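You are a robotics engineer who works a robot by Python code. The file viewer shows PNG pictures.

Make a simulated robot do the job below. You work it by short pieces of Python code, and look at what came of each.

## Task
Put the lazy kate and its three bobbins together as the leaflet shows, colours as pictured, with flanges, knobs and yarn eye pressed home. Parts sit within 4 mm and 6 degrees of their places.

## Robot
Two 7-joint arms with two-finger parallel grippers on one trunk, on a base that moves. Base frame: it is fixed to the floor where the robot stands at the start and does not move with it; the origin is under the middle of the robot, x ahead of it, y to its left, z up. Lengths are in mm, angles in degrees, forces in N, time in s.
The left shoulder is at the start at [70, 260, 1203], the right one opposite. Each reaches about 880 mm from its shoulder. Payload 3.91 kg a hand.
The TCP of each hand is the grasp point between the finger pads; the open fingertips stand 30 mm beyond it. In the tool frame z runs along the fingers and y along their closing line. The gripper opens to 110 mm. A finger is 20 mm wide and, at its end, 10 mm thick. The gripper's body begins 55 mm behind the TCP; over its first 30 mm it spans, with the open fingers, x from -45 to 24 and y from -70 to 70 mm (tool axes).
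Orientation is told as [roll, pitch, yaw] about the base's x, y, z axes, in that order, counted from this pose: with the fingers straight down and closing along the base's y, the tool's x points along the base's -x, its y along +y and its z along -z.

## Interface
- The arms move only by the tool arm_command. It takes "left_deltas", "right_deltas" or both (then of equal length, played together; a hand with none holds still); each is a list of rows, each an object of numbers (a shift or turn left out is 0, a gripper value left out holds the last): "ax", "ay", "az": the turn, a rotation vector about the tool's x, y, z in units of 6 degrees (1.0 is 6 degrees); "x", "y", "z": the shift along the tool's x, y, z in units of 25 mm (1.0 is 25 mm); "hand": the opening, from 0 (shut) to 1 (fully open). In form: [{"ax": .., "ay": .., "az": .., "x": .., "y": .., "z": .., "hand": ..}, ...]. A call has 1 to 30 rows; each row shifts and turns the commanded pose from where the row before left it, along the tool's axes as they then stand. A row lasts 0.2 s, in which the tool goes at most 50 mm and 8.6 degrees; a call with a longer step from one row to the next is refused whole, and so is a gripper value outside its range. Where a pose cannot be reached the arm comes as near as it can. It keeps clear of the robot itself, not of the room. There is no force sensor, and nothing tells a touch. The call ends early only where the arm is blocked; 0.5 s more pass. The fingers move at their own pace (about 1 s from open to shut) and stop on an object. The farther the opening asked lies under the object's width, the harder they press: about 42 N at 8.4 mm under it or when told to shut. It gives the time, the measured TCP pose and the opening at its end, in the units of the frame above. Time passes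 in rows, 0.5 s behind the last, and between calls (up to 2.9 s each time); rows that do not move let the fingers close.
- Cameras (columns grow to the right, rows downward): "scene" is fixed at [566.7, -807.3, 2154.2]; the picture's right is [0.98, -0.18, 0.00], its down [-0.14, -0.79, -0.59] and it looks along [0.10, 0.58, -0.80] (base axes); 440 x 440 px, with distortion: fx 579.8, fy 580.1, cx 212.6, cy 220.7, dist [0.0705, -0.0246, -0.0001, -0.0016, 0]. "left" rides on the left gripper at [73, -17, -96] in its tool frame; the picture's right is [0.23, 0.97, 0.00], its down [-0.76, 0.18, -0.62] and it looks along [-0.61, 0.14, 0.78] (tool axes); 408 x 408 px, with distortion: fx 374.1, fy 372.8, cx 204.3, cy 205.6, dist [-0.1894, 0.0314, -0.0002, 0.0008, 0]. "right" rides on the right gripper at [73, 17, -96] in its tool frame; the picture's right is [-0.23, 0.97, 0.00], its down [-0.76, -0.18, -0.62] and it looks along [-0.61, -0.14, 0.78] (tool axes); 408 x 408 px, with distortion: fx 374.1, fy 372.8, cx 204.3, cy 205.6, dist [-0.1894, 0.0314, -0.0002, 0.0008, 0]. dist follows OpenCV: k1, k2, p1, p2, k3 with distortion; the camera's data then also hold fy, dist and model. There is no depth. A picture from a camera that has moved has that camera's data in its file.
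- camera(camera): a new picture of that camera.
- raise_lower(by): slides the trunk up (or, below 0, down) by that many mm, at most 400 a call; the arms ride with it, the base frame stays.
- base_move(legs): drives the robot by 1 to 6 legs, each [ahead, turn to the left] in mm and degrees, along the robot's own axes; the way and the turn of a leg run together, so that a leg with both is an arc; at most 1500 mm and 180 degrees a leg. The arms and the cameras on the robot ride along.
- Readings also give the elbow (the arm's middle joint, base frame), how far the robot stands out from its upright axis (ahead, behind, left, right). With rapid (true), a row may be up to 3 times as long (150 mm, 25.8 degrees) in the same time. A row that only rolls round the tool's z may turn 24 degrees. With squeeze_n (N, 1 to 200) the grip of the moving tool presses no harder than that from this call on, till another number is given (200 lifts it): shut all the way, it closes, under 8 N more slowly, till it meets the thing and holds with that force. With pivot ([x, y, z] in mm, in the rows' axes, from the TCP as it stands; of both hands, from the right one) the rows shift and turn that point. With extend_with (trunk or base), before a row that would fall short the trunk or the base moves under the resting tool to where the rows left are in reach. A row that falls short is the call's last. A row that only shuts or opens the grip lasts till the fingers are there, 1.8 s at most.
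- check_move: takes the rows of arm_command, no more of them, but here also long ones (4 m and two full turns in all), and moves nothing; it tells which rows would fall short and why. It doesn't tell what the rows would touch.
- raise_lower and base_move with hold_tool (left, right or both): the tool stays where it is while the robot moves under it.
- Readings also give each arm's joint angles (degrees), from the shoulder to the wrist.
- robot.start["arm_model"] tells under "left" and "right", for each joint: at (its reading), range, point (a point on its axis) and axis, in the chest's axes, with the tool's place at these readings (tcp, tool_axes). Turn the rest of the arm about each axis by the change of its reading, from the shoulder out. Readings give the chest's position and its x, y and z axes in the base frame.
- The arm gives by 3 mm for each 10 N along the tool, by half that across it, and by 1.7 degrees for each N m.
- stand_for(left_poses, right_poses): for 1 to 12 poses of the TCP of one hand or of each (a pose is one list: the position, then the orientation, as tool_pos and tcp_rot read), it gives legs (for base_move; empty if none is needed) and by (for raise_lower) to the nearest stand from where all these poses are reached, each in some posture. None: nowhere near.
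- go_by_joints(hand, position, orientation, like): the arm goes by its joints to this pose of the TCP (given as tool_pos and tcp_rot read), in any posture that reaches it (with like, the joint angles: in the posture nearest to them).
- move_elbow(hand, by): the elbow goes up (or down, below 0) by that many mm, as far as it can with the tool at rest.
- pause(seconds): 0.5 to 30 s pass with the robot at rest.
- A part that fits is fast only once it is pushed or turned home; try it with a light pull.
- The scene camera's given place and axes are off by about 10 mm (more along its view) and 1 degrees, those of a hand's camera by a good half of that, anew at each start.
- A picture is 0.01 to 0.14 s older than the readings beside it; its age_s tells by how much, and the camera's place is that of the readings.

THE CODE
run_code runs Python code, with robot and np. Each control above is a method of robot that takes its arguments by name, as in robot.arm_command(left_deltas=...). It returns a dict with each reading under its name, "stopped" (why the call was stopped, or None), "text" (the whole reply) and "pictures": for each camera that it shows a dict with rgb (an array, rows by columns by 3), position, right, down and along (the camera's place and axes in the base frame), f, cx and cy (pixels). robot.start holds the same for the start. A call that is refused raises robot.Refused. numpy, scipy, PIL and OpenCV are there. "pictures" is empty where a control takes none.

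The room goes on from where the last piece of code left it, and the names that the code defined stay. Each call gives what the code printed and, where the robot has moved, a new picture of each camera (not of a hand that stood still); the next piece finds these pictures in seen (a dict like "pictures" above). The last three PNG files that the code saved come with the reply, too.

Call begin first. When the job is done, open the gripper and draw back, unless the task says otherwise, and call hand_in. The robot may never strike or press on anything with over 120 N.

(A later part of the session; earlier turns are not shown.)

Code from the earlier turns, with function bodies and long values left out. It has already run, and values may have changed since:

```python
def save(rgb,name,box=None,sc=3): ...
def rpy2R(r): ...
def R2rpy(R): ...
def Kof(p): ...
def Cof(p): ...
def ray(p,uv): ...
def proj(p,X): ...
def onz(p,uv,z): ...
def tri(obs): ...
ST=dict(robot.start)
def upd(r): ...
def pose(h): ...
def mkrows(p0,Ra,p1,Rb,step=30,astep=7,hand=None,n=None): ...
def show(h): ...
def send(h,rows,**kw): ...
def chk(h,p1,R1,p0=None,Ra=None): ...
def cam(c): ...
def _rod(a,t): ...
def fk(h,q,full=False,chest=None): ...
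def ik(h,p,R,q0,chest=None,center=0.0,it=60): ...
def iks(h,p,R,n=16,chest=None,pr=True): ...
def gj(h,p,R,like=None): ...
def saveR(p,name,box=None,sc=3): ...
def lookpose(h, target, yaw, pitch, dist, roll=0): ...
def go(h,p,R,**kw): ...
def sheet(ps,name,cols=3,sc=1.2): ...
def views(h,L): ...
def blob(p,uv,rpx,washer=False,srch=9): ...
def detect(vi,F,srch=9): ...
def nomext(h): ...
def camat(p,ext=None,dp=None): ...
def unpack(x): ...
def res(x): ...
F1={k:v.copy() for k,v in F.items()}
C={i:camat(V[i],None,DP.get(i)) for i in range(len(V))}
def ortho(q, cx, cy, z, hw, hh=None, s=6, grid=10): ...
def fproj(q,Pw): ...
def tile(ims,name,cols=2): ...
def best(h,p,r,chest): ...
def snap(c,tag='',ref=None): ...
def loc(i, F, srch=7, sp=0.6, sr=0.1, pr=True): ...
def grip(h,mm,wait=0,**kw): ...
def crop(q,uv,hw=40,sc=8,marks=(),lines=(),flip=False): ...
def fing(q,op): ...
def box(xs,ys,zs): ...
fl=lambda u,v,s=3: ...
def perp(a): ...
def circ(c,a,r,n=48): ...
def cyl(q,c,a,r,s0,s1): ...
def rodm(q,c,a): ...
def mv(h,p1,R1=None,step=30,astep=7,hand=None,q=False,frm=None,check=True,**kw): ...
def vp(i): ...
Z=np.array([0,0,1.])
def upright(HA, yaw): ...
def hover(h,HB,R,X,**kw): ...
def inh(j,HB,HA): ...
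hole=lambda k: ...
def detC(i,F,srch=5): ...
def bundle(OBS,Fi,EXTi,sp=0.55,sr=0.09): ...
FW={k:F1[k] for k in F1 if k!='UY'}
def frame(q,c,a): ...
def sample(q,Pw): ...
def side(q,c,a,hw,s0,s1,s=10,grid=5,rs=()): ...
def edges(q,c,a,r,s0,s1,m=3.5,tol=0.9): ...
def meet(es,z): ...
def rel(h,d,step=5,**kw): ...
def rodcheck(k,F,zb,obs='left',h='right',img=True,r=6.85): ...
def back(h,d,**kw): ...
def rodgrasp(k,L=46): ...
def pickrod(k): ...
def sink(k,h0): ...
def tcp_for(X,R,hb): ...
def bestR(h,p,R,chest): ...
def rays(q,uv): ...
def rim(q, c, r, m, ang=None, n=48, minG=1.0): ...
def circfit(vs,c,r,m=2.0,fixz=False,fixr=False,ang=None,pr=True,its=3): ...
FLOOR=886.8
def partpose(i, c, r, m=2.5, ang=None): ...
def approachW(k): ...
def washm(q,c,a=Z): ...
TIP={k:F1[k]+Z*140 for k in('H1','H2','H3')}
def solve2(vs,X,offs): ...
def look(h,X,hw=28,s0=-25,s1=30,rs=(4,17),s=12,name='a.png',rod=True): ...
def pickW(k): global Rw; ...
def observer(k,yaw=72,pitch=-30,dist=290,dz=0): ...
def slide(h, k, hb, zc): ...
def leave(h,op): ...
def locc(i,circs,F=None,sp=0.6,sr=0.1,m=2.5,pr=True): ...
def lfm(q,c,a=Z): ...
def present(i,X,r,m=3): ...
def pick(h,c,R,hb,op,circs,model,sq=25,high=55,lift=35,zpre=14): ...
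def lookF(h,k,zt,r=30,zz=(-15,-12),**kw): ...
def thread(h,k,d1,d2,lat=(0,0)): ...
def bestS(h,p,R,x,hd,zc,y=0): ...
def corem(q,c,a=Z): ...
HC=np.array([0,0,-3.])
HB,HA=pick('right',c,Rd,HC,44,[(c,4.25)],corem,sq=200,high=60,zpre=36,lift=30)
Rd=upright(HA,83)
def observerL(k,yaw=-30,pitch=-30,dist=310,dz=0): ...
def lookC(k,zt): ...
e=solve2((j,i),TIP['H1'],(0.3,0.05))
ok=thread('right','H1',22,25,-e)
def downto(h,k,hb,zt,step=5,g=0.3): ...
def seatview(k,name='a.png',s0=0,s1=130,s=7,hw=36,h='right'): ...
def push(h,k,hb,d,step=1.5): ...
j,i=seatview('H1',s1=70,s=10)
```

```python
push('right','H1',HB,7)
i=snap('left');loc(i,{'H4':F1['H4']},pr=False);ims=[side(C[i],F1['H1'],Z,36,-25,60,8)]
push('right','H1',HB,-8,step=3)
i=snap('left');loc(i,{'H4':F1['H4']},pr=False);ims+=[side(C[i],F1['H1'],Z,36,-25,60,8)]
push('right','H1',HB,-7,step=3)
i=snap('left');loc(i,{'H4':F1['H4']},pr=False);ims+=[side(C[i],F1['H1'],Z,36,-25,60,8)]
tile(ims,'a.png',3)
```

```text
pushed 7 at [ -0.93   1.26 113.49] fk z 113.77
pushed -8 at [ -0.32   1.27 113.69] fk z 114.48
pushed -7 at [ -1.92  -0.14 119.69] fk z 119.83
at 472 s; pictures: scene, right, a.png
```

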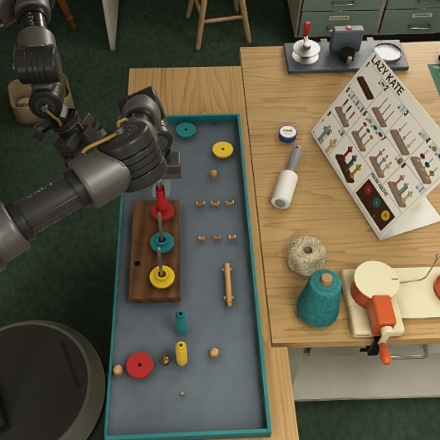

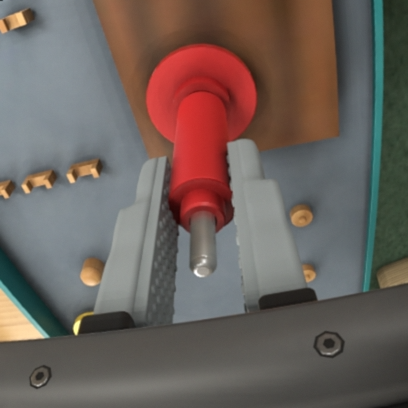

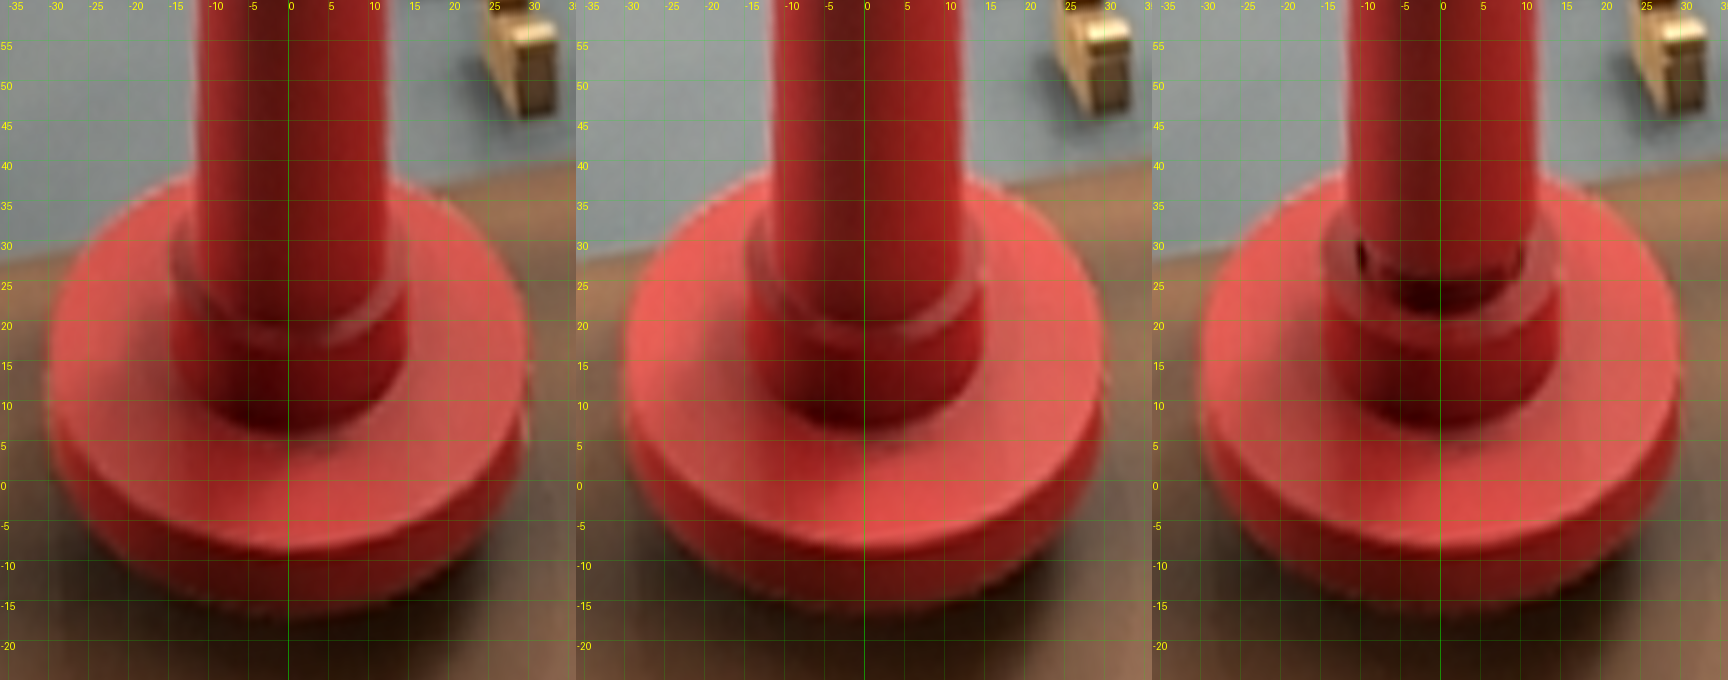

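```python
push('right','H1',HB,6,step=2);push('right','H1',HB,10);push('right','H1',HB,6)
i=snap('left');loc(i,{'H4':F1['H4']},pr=False);ims=[side(C[i],F1['H1'],Z,36,-25,75,8)]
push('right','H1',HB,-15,step=3);push('right','H1',HB,-6,step=3)
i=snap('left');loc(i,{'H4':F1['H4']},pr=False);ims+=[side(C[i],F1['H1'],Z,36,-25,75,8)]
tile(ims,'a.png',3)
```

```text
pushed 6 at [ -1.12   1.17 114.59] fk z 114.62
pushed 10 at [ -1.54   0.76 114.19] fk z 113.6
pushed 6 at [ -1.55   1.16 113.89] fk z 113.9
pushed -15 at [ -1.13   1.06 114.19] fk z 114.08
pushed -6 at [ -1.52  -0.14 119.09] fk z 119.72
at 477 s; pictures: scene, a.png
```

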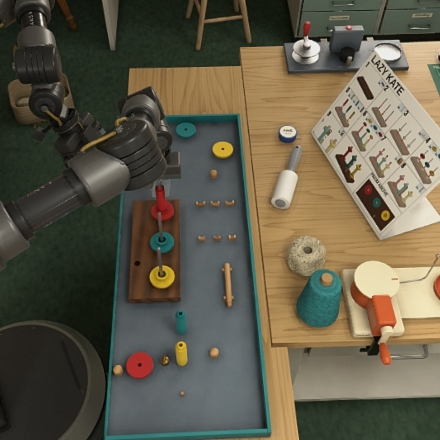

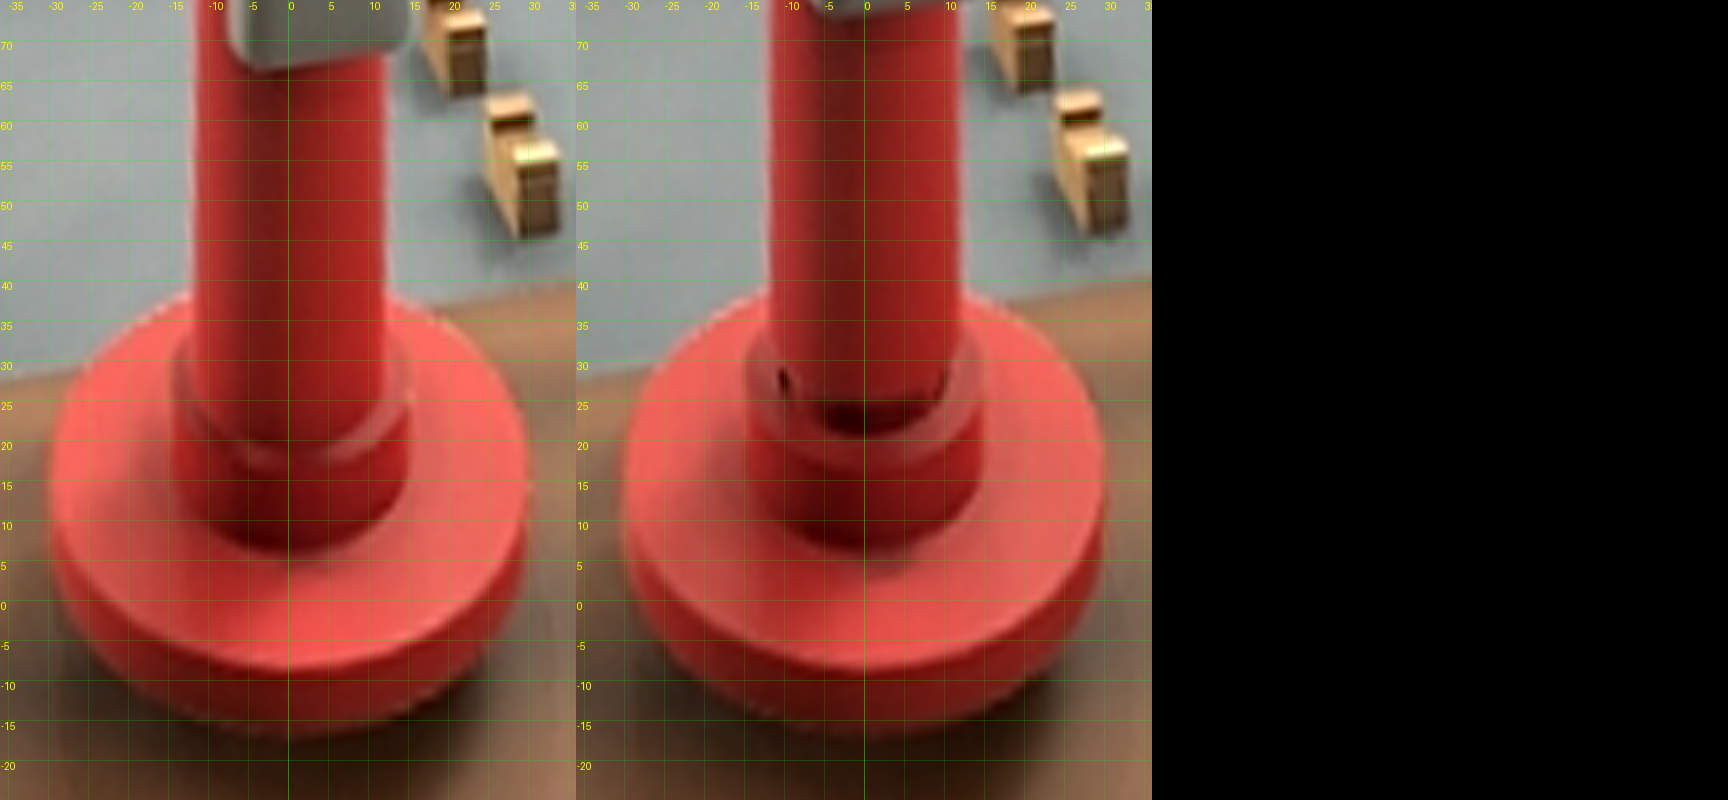

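```python
push('right','H1',HB,5,step=2);push('right','H1',HB,12)
i=snap('left');ims=[side(C[i],F1['H1'],Z,20,0,75,10)]
push('right','H1',HB,-12,step=3);i=snap('left');ims+=[side(C[i],F1['H1'],Z,20,0,75,10)]
push('right','H1',HB,-2,step=1);i=snap('left');ims+=[side(C[i],F1['H1'],Z,20,0,75,10)]
tile(ims,'a.png',3)
```

```text
pushed 5 at [ -0.42  -0.34 114.69] fk z 114.34
pushed 12 at [ -0.83   0.56 113.59] fk z 113.32
pushed -12 at [ -2.62  -1.25 113.19] fk z 112.2
pushed -2 at [  0.08   0.26 114.89] fk z 113.32
at 482 s; pictures: scene, right, a.png
```

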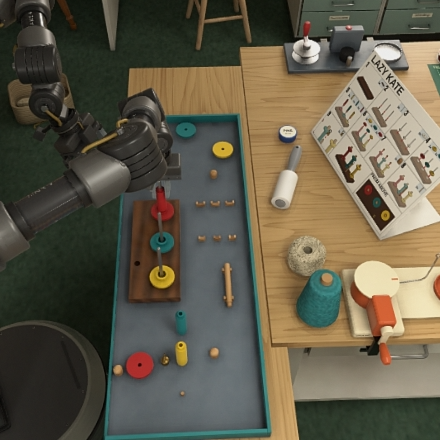

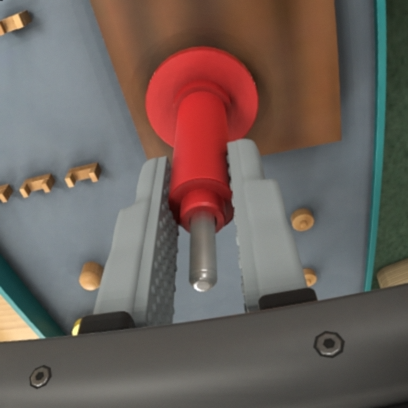

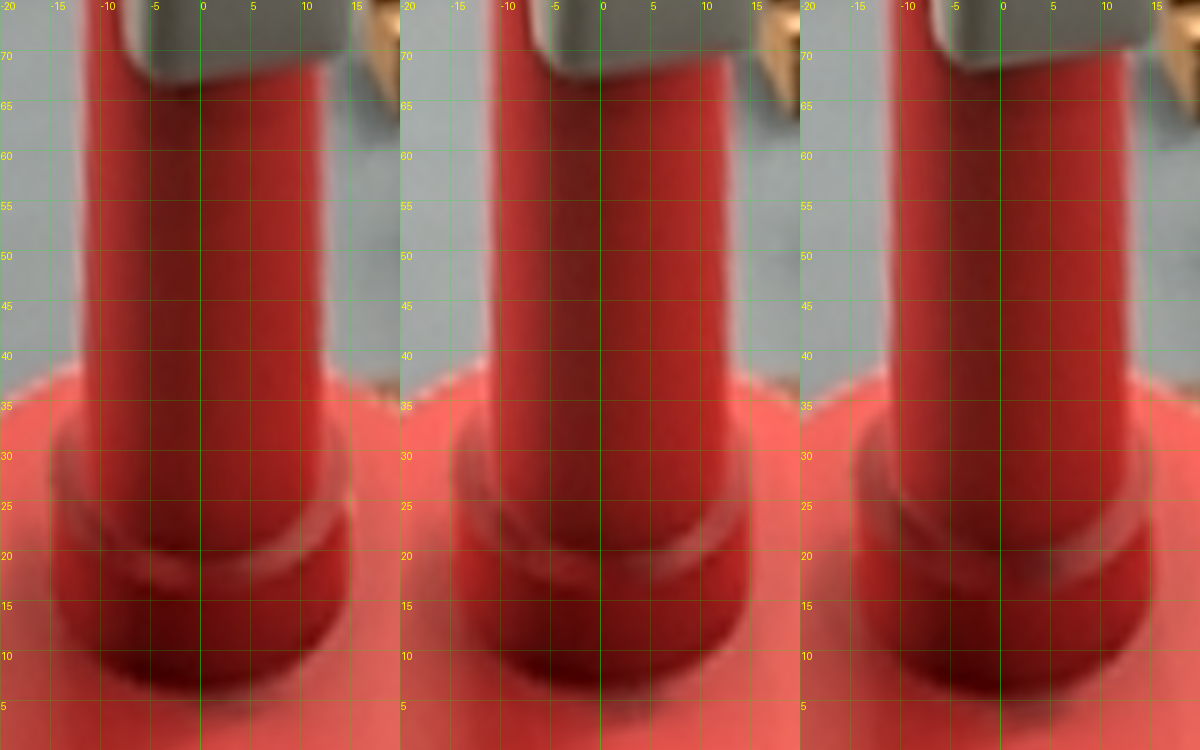

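```python
push('right','H1',HB,-2,step=1);i=snap('left');tile(ims[1:]+[side(C[i],F1['H1'],Z,20,0,75,10)],'a.png',3)
```

```text
pushed -2 at [ -0.62  -0.15 118.39] fk z 116.84
at 483 s; pictures: scene, right, a.png
```

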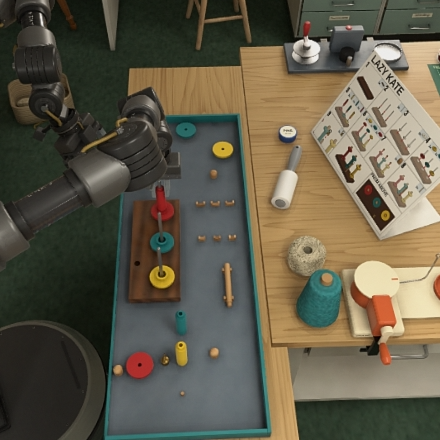

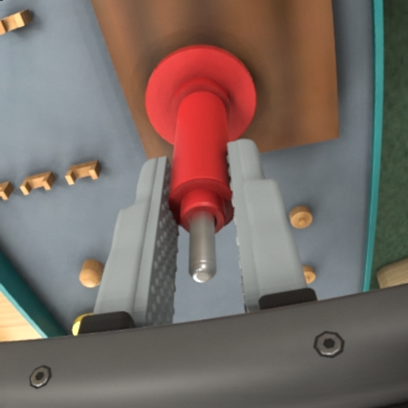

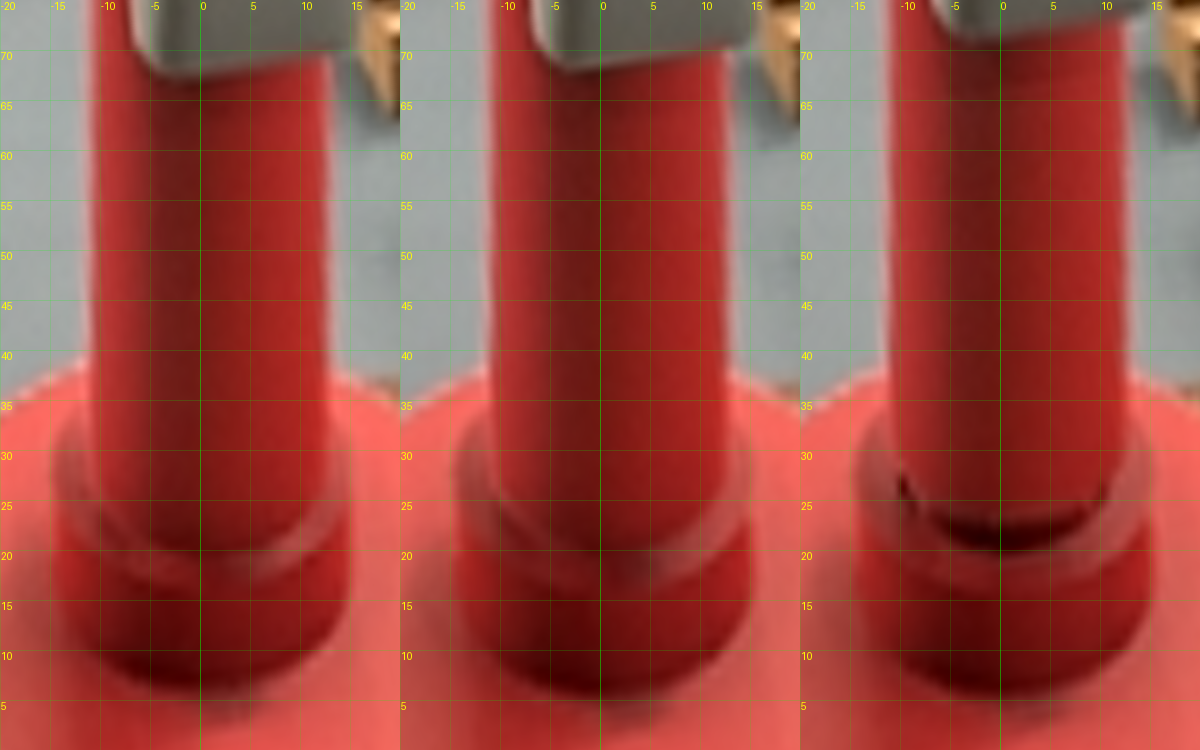

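```python
push('right','H1',HB,11);push('right','H1',HB,-7,step=3)
grip('right',44);rel('right',[0,0,90],step=20)
def fetchcore(ck,k):
    global HB,HA,Rd
    c=F1[ck];Rd=rpy2R([0,0,83])
    mv('right',[c[0]+10,c[1]+20,1115],Rd)
    FW.pop(ck)
    HB,HA=pick('right',c,Rd,HC,44,[(c,4.25)],corem,sq=200,high=60,zpre=36,lift=30)
    assert 20<ST['right_opening']<25
    Rd=upright(HA,83)
    rel('right',[0,0,85],step=25)
    mv('right',[640,-170,1185],Rd)
    observerL(k,yaw=-35)
    hover('right',HB,Rd,TIP[k]+Z*125)
    hover('right',HB,Rd,TIP[k]+Z*107,step=8)
    return lookC(k,107)
j,i=fetchcore('CT','H2')
```

```text
pushed 11 at [ -1.63   0.46 113.49] fk z 113.63
pushed -7 at [ -1.32   0.66 113.79] fk z 114.28
right opening 43.5
right pos [ 612.   135.1 1117. ] rot [ 0.  -0.3 83. ] open 43.5 J [ 109.3   -0.7 -114.9   80.6  -67.9   23.   105.3] elb [ 552.   -94.9 1447. ]
right pos [ 628.9 -174.6 1114.5] rot [-0.1  0.  83.1] open 43.5 J [ 117.3   43.8 -123.1  114.1  -70.    12.2   90.5] elb [ 541.4 -383.8 1450. ]
right pos [ 615.7 -197.  1037.7] rot [ 0.1  0.1 83.1] open 43.5 J [ 108.    46.8 -125.3  115.   -65.3    2.2   88.6] elb [ 550.5 -395.9 1401.2]
right pos [ 618.  -193.8 1016.1] rot [ 0.1  0.2 83.1] open 43.5 J [ 104.6   46.  -125.5  113.   -63.6    0.1   87.5] elb [ 553.6 -392.4 1387.1]
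view 166 corr [ 0.08 -0.35 -0.16]
right pos [ 616.1 -195.7  979. ] rot [ 0.1  0.2 83.1] open 43.5 J [  96.9   46.5 -122.   110.   -63.2   -4.3   84.9] elb [ 555.3 -394.8 1353.6]
off [-0.03 -0.56  0.23]
right opening 21.8
right pos [ 616.3 -194.3 1008.8] rot [ 0.1  0.2 83.1] open 21.8 J [ 100.4   47.3 -120.6  112.2  -66.5   -1.8   86.3] elb [ 553.5 -397.7 1373.1]
[-0.56  0.   -2.77] [ 0.  0. -1.]
right pos [ 615.5 -195.6 1094.8] rot [-0.1  0.1 83.1] open 21.8 J [ 113.    48.6 -118.4  117.1  -73.8    8.5   89.7] elb [ 534.5 -411.4 1420.5]
right pos [ 640.  -168.8 1184.9] rot [ 0.   0.1 83.1] open 21.8 J [ 126.2   41.5 -122.4  110.2  -74.4   22.2   87.8] elb [ 524.1 -379.1 1494.5]
left pos [ 458.1  105.7 1160.2] rot [ -0.2 -29.8 -34.8] open 110.5 J [106.4   9.4 -91.6 133.6 -70.8 -16.2 163. ] elb [ 404.   406.  1435.2]
right pos [ 601.    34.9 1180. ] rot [ 0.   0.2 82.6] open 21.8 J [ 118.9   14.6 -112.7  100.6  -70.3   24.8  108.9] elb [ 553.1 -198.1 1499.1]
right pos [ 600.4   36.4 1161.5] rot [ 0.1  0.1 83.2] open 21.8 J [ 116.9   14.6 -113.1  101.1  -69.5   22.5  109. ] elb [ 558.9 -196.4 1484.7]
by pose [  0.19   1.53 107.98] tilt [ 0.09 -0.11] as offsets [-0.35, -1.45]
rod offs [(-1.03, 8.2), (-0.55, 7.9)]
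core offs (-78, -66) [(-0.47, 23.7), (-0.45, 23.7)]
core offs (-55, -42) [(0.15, 23.1), (-0.87, 24.2)]
at 505 s; pictures: scene, right, left, c.png, a.png
```

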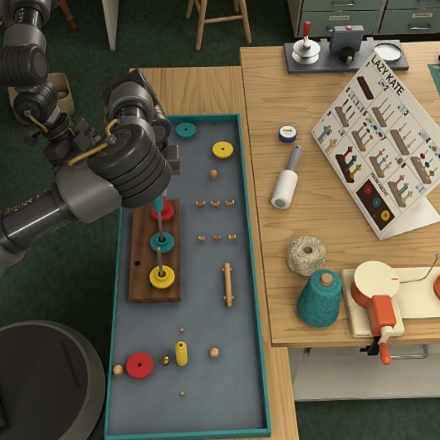

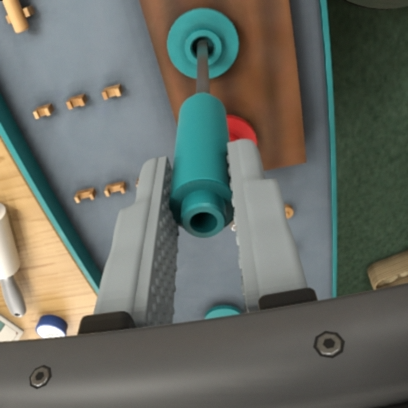

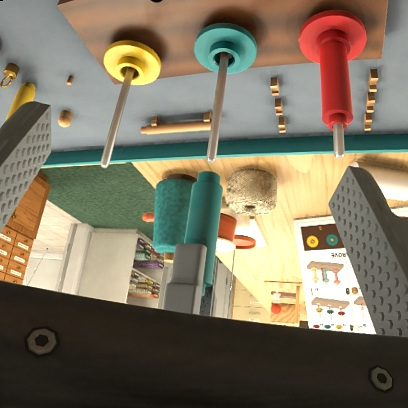

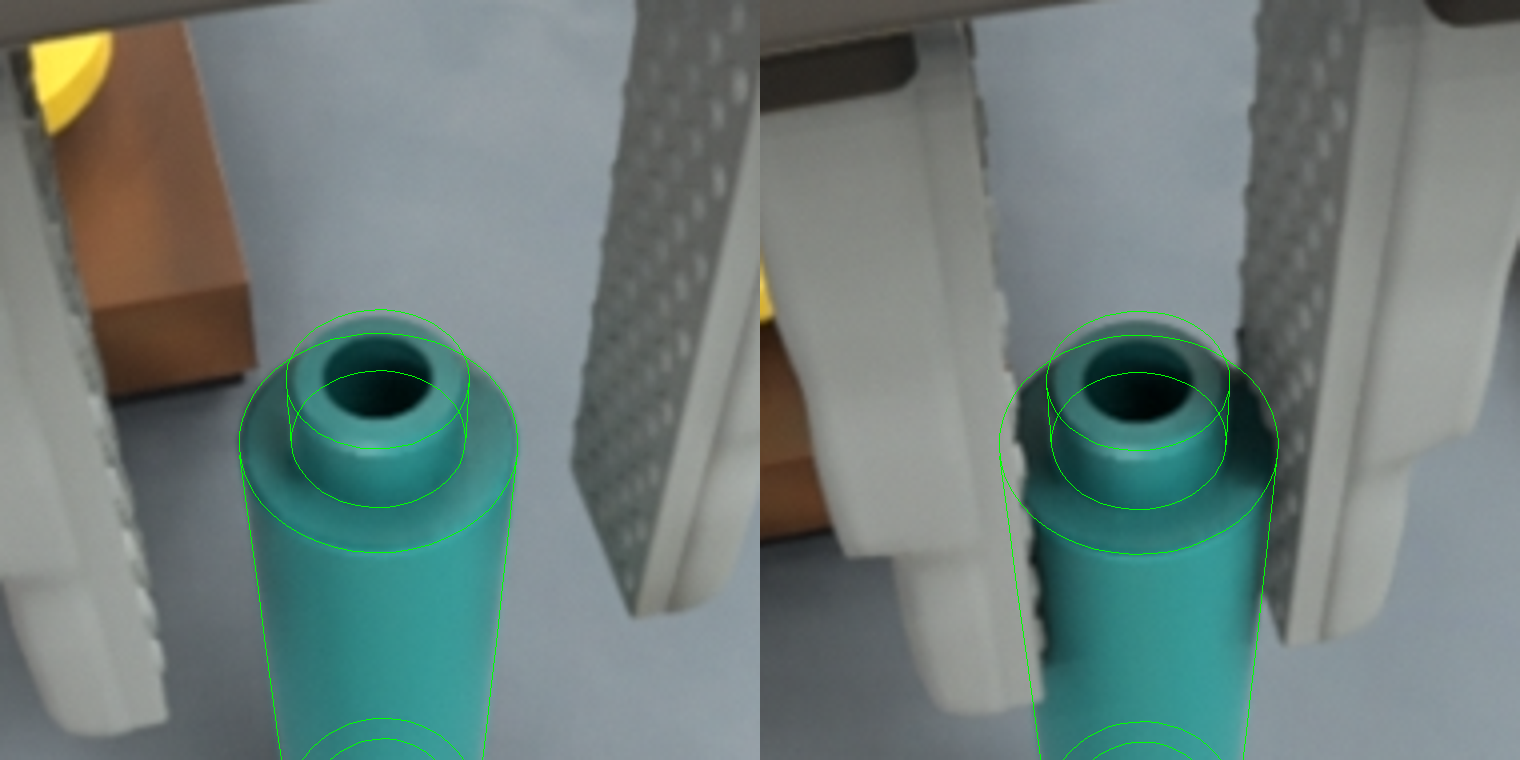

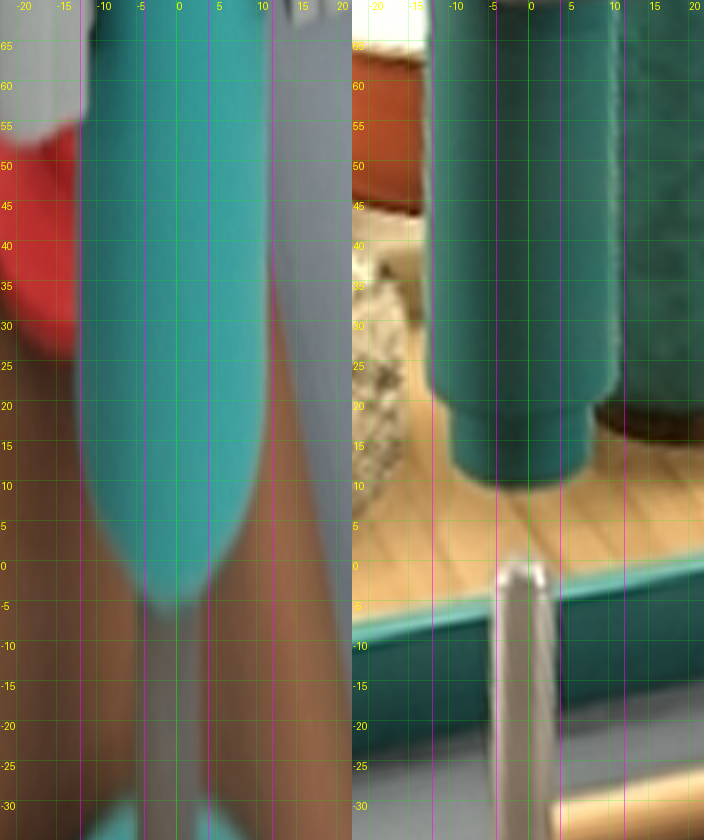

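```python
def seatcore(k,offs):
    e=solve2((j,i),TIP[k],offs)
    ok=thread('right',k,22,25,-e*.9);assert ok
    downto('right',k,HB,165);b=downto('right',k,HB,128)
    b=push('right',k,HB,b[2]-114,step=2);b=push('right',k,HB,10)
    v=snap('left');loc(v,{'H4':F1['H4']},pr=False);side(C[v],F1[k],Z,36,-20,130,5).save('b.png')
    push('right',k,HB,-9,step=3);assert b[2]<115.5
    grip('right',44);rel('right',[0,0,90],step=20)
seatcore('H2',(0.55,-0.2))
j,i=fetchcore('CY','H3')
```

```text
right pos [ 599.3   34.6 1156.7] rot [ 0.   0.2 83.2] open 21.8 J [ 117.    14.5 -114.2  101.7  -68.3   22.3  109.7] elb [ 558.9 -196.4 1484.7]
right pos [ 600.3   34.9 1138.7] rot [ 0.1  0.2 83.2] open 21.8 J [ 115.    14.3 -114.7  101.7  -67.6   20.2  109.8] elb [ 562.4 -192.9 1478.5]
right pos [ 599.9   34.5 1113.3] rot [ 0.   0.2 83.2] open 21.8 J [ 112.2   14.2 -115.4  101.8  -66.6   17.2  110. ] elb [ 569.  -190.6 1456.7]
went 48.200000000000045
at [ -0.91  -0.56 165.28]
at [ -0.21  -1.06 127.28]
pushed 13.277409817066882 at [ -1.11  -1.37 114.48] fk z 114.8
pushed 10 at [ -1.83   0.93 114.18] fk z 113.28
no features
pushed -9 at [ -1.51  -0.76 113.68] fk z 113.34
right opening 43.8
right pos [ 599.2   35.6 1116.9] rot [ 0.   0.2 83.1] open 43.8 J [ 112.9   14.1 -116.   101.9  -66.    17.8  110.2] elb [ 569.1 -191.7 1463.1]
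right pos [ 617.3 -252.4 1113.9] rot [ 0.1  0.1 83.1] open 43.8 J [ 123.4   54.5 -128.6  117.4  -72.4   11.9   82. ] elb [ 501.1 -446.2 1444.2]
right pos [ 606.4 -266.8 1038.4] rot [ 0.1  0.2 83.1] open 43.8 J [ 112.5   57.8 -128.3  117.2  -68.1    2.1   79.6] elb [ 507.4 -463.  1391.3]
right pos [ 607.9 -271.7 1014.1] rot [ 0.2 -0.3 83.1] open 43.8 J [ 105.    58.9 -124.9  114.8  -66.6   -1.8   76.9] elb [ 510.2 -465.1 1373.7]
view 172 corr [0.47 0.35 0.28]
right pos [ 606.4 -270.   980.4] rot [-0.3  0.2 82.7] open 43.8 J [  98.9   58.2 -122.7  113.   -65.1   -5.6   76.5] elb [ 518.4 -457.4 1346.8]
off [-0.21 -0.44  1.62]
right pos [ 606.3 -268.5  978.5] rot [-0.3  0.2 82.7] open 43.8 J [  98.6   58.1 -122.7  112.8  -64.9   -5.7   76.5] elb [ 516.6 -456.4 1348.6]
off [ 0.08  0.63 -0.44]
right opening 22.0
right pos [ 606.6 -269.3 1007.9] rot [-0.3  0.3 82.6] open 22.0 J [ 102.3   59.2 -121.1  115.2  -68.9   -3.2   78. ] elb [ 513.1 -462.6 1363.1]
[ 0.64  0.   -3.44] [ 0.  0. -1.]
right pos [ 604.5 -268.7 1093. ] rot [-0.3  0.3 82.6] open 22.0 J [ 116.5   59.8 -121.7  119.5  -76.5    6.8   81.2] elb [ 496.8 -471.5 1411.3]
right pos [ 641.5 -171.5 1186.3] rot [ 0.2 -0.3 83.1] open 22.0 J [ 126.2   41.8 -122.7  110.   -74.1   22.4   87.5] elb [ 526.1 -380.2 1494.4]
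left pos [ 445.     4.5 1161.4] rot [  0.2 -30.2 -35.5] open 110.5 J [101.6  -8.6 -84.1 125.5 -83.  -18.2 172.6] elb [ 435.6  294.6 1406.6]
right pos [ 589.1  -63.  1176.3] rot [ 0.1  0.2 83. ] open 22.0 J [ 121.5   28.8 -115.   116.   -70.2   21.   108.5] elb [ 546.4 -294.6 1499.8]
right pos [ 585.9  -62.5 1161. ] rot [-0.3  0.3 83. ] open 22.0 J [ 120.2   28.5 -116.5  116.9  -68.6   18.3  109.5] elb [ 554.6 -289.9 1495.2]
by pose [ -1.8    0.73 108.16] tilt [-0.29  0.14] as offsets [-1.94, 0.15]
rod offs [(-1.33, 8.2), (1.42, 7.9)]
core offs (-78, -66) [(-1.92, 24.7), (2.23, 24.6)]
core offs (-55, -42) [(-1.15, 23.1), (2.08, 24.4)]
at 537 s; pictures: scene, right, left, b.png, c.png, a.png
```

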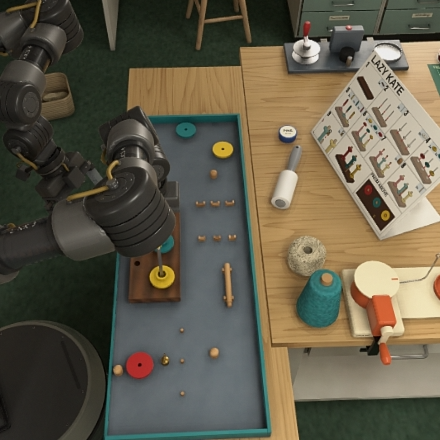

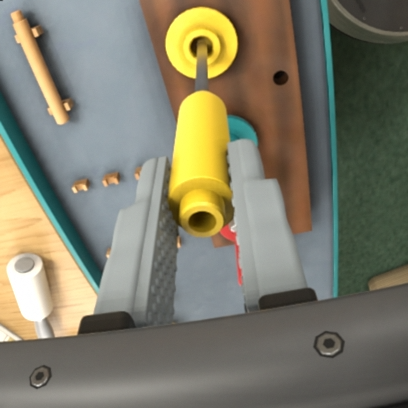

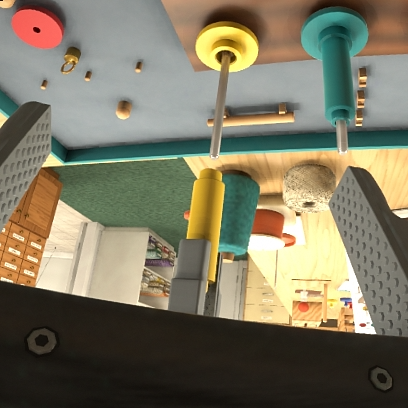

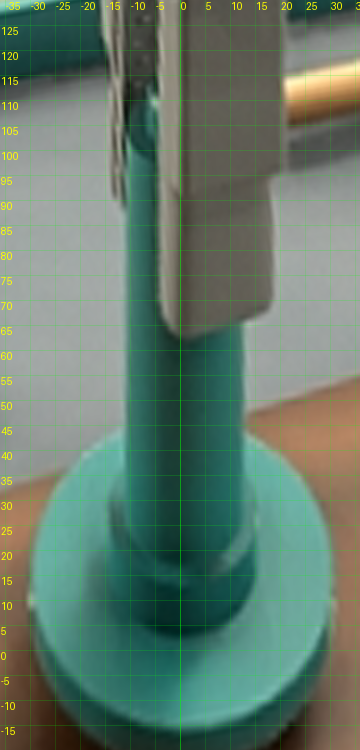

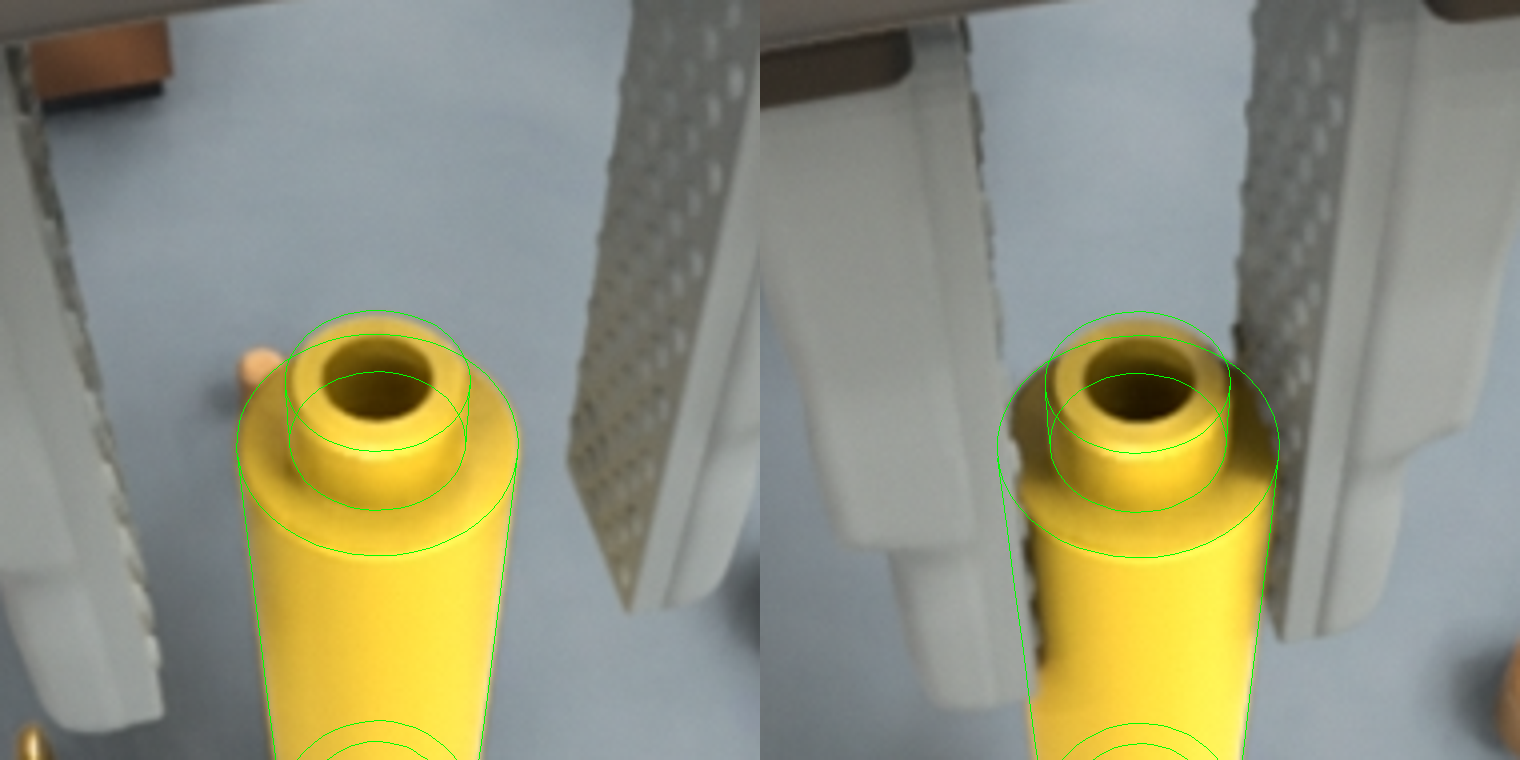

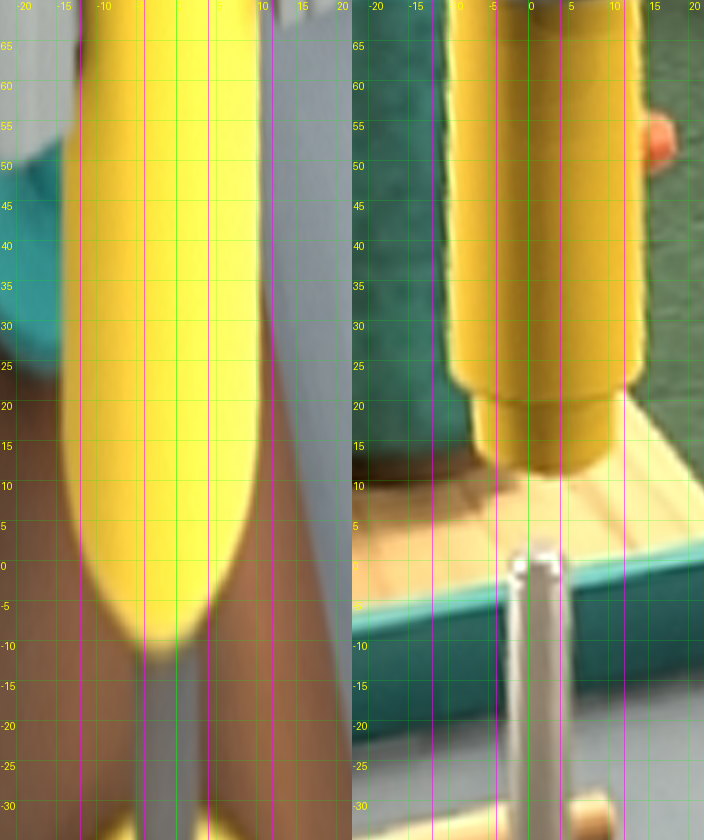

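```python
seatcore('H3',(-0.6,0.8))
mv('left',[470,200,1180],rpy2R([0,-25,-30]))
mv('right',[540,-270,1090],rpy2R([0,0,150]))
i=snap('right');loc(i,FW)
c=circfit([22,23,24,25,26,145,i],F1['UR'],30,m=1.5,ang=(-90,90))
X=onz(C[145],(359,73),900);print('knob',X)
tile([ortho(C[v],520,-265,902.5,50,80,s=5) for v in(i,24)]+[side(C[144],np.r_[F1['UR'][:2],FLOOR],Z,40,-30,50,6)],'a.png',3)
```

```text
right pos [ 588.2  -62.5 1154.9] rot [-0.3  0.3 83. ] open 22.0 J [ 119.6   28.4 -116.6  116.7  -68.5   17.8  109.4] elb [ 555.6 -289.  1492.9]
right pos [ 587.6  -62.7 1138.9] rot [-0.3  0.3 83. ] open 22.0 J [ 117.4   28.4 -117.1  116.9  -67.8   15.3  109.6] elb [ 561.  -286.1 1479.7]
right pos [ 587.1  -62.6 1111.9] rot [-0.3  0.3 83. ] open 22.0 J [ 114.2   28.3 -117.9  116.6  -66.9   11.9  109.4] elb [ 567.1 -286.5 1462.9]
went 49.09999999999991
at [ -0.49  -0.67 166.26]
at [  0.11  -0.17 126.86]
pushed 12.859031324449347 at [  0.81   0.93 115.86] fk z 114.91
pushed 10 at [ -1.31   0.84 113.86] fk z 113.05
no features
pushed -9 at [ -0.89   0.42 114.26] fk z 113.55
right opening 44.0
right pos [ 589.1  -62.8 1118.4] rot [-0.2  0.2 83. ] open 44.0 J [ 115.4   28.1 -118.6  116.7  -66.2   12.7  109.5] elb [ 564.7 -285.2 1470.9]
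left pos [ 467.1  200.7 1182.5] rot [  0.  -25.  -30.1] open 110.5 J [111.3  23.9 -95.3 133.6 -68.   -6.1 154.5] elb [ 347.3  486.9 1461.5]
right pos [ 539.4 -271.9 1089.2] rot [  0.    0.  150.2] open 44.0 J [ 123.1   61.9 -130.6  134.5  -72.1    3.3   24.4] elb [ 479.4 -487.  1428.2]
view 179 corr [-0.15  0.81  0.18  0.09  0.01  0.05] {'H4': [-0.0, -0.1], 'UR': [0.1, -0.0]}
circle [ 511.51 -265.36  902.55   30.22] n 338 med res 0.22
knob [ 463.83 -268.59  900.  ]
at 556 s; pictures: scene, right, left, b.png, a.png
```

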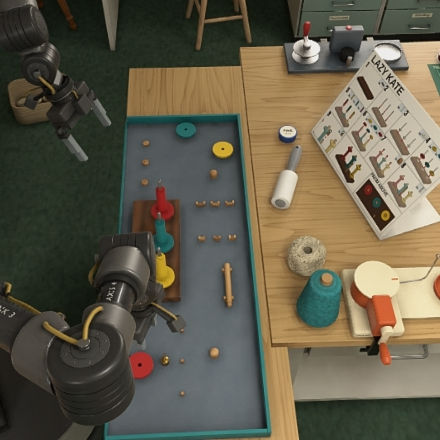

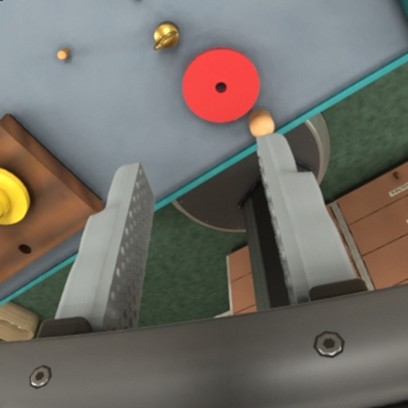

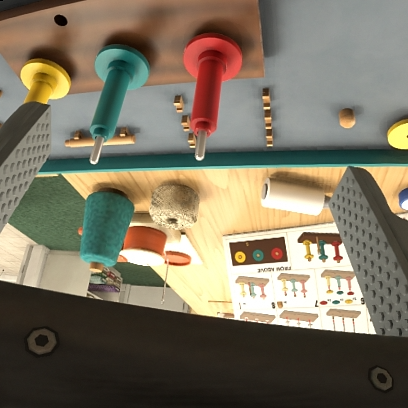

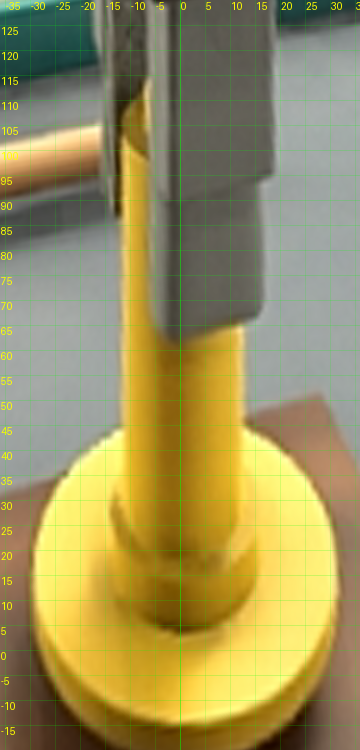

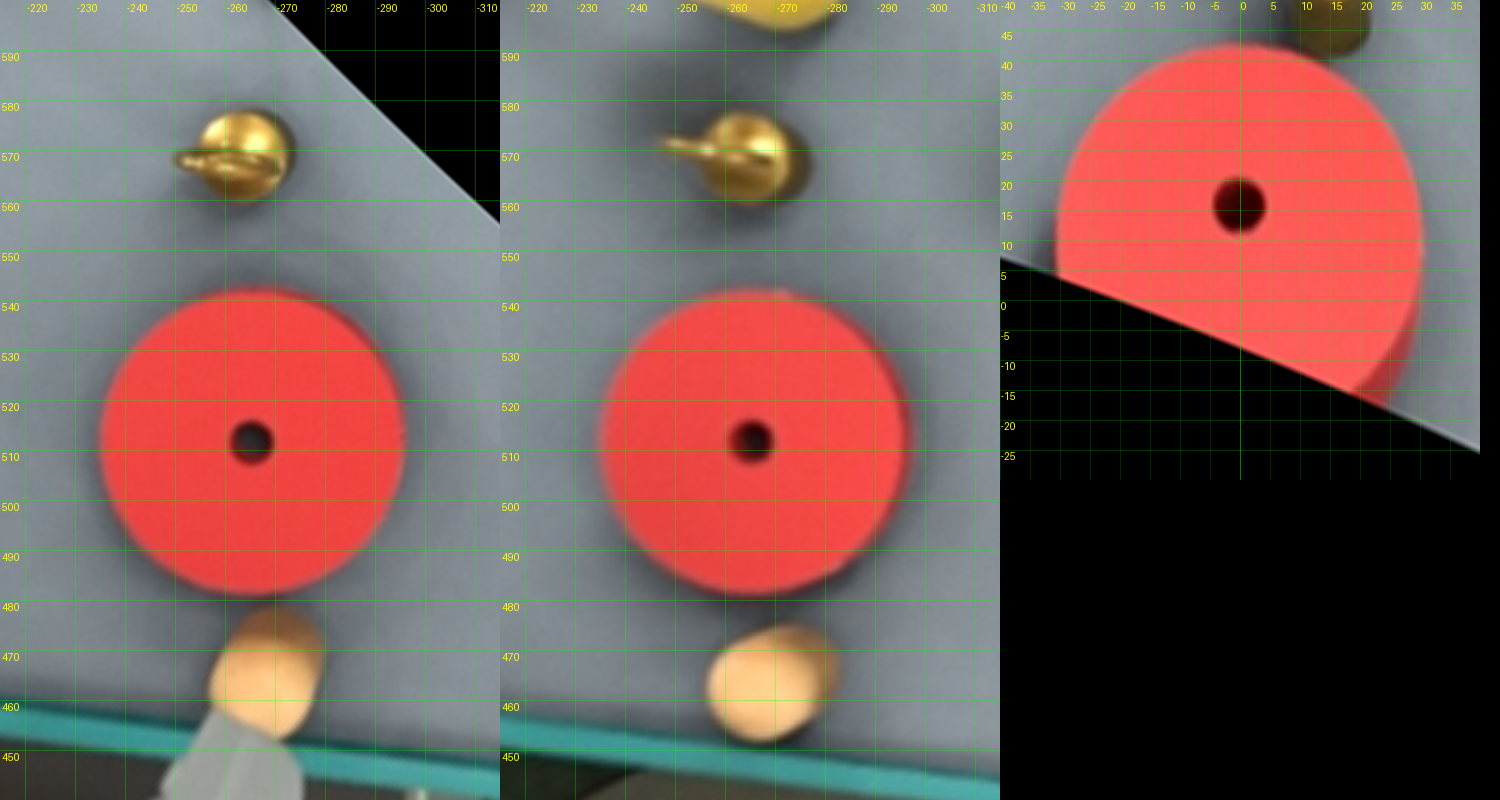

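```python
def ufm(q,c,a=Z): return cyl(q,c,a,30,-7,0)+[circ(c,a,4.4)]
HU=np.array([0,0,20.5]);c=F1['UR'];FW.pop('UR')
HB,HA=pick('right',c,rpy2R([0,0,166]),HU,78,[(c,4.4)],ufm,sq=200,high=70,zpre=30,lift=45)
assert 56<ST['right_opening']<62
Rd=upright(HA,83)
mv('right',[580,-260,1100],upright(HA,130))
mv('right',[640,-170,1135],Rd)
observerL('H1',dz=-10)
hover('right',HB,Rd,TIP['H1']+Z*50)
hover('right',HB,Rd,TIP['H1']+Z*28,step=8)
def lookU(h,k,zt):
    X=TIP[k];j,i=look(h,X,hw=38,s0=-45,s1=40,rs=(4,30),s=9)
    print('disc offs',[(round(float(e['off']),2),round(e['wid'],1)) for e in[edges(C[v],X,Z,30,zt-5,zt-2,m=3.5) for v in(j,i)]]);return j,i
j,i=lookU('right','H1',28)
```

```text
right pos [ 511.6 -263.4  994.7] rot [  0.4   0.3 166. ] open 77.7 J [ 101.8   61.3 -126.3  134.4  -67.5  -13.8    9.4] elb [ 501.4 -473.8 1351.9]
right pos [ 511.8 -267.4  950.9] rot [ -0.2  -0.2 166.1] open 77.7 J [  92.5   61.7 -123.6  129.5  -63.8  -18.2    3.9] elb [ 501.  -477.6 1322.5]
view 180 corr [0.29 1.16 0.01]
right pos [ 510.5 -265.3  925. ] rot [ -0.2  -0.2 166.1] open 77.7 J [  87.8   60.6 -123.8  126.1  -60.2  -20.8    1. ] elb [ 508.6 -471.  1304.5]
off [ 0.47 -0.21  1.05]
right pos [ 511.4 -266.3  923.3] rot [ -0.2  -0.2 166.1] open 77.7 J [  87.7   60.6 -123.8  126.2  -60.2  -21.     1.1] elb [ 508.6 -471.  1304.5]
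off [-0.54  0.02  0.38]
right opening 58.2
right pos [ 510.5 -264.9  969.5] rot [ -0.2  -0.2 166.1] open 58.2 J [  94.3   62.5 -121.7  131.6  -66.9  -16.4    5.9] elb [ 500.3 -481.8 1326.9]
[ 0.53  0.   20.88] [-0.  0. -1.]
right pos [ 578.6 -260.9 1100.1] rot [ -0.1  -0.1 129.8] open 58.2 J [ 117.4   60.3 -121.4  125.8  -76.3    6.5   39.7] elb [ 492.5 -472.2 1416.5]
right pos [ 640.8 -167.1 1134. ] rot [-0.1  0.2 83.1] open 58.2 J [ 116.9   43.  -119.2  110.7  -73.8   14.3   88.6] elb [ 544.6 -378.  1457.7]
left pos [ 464.9  189.9 1150.5] rot [ -0.1 -29.8 -30. ] open 110.5 J [105.9  23.2 -96.9 137.1 -67.1 -18.  156.2] elb [ 361.4  484.3 1427.3]
right pos [ 613.7  133.5 1128.4] rot [-0.1 -0.8 82.6] open 58.2 J [ 109.     0.2 -111.8   79.8  -71.2   22.1  104.2] elb [ 553.7  -95.6 1448.7]
right pos [ 614.8  135.7 1105.6] rot [ 0.2  0.1 83.1] open 58.2 J [ 107.    -1.  -114.3   78.7  -69.1   21.4  103.8] elb [ 557.4  -85.7 1431.7]
by pose [ 1.68  0.46 28.45] tilt [0.24 0.28] as offsets [1.44, -1.04]
rod offs [(-0.65, 7.4), (0.6, 7.9)]
disc offs [(1.75, 60.9), (-1.33, 59.7)]
at 572 s; pictures: scene, right, left, c.png, a.png
```

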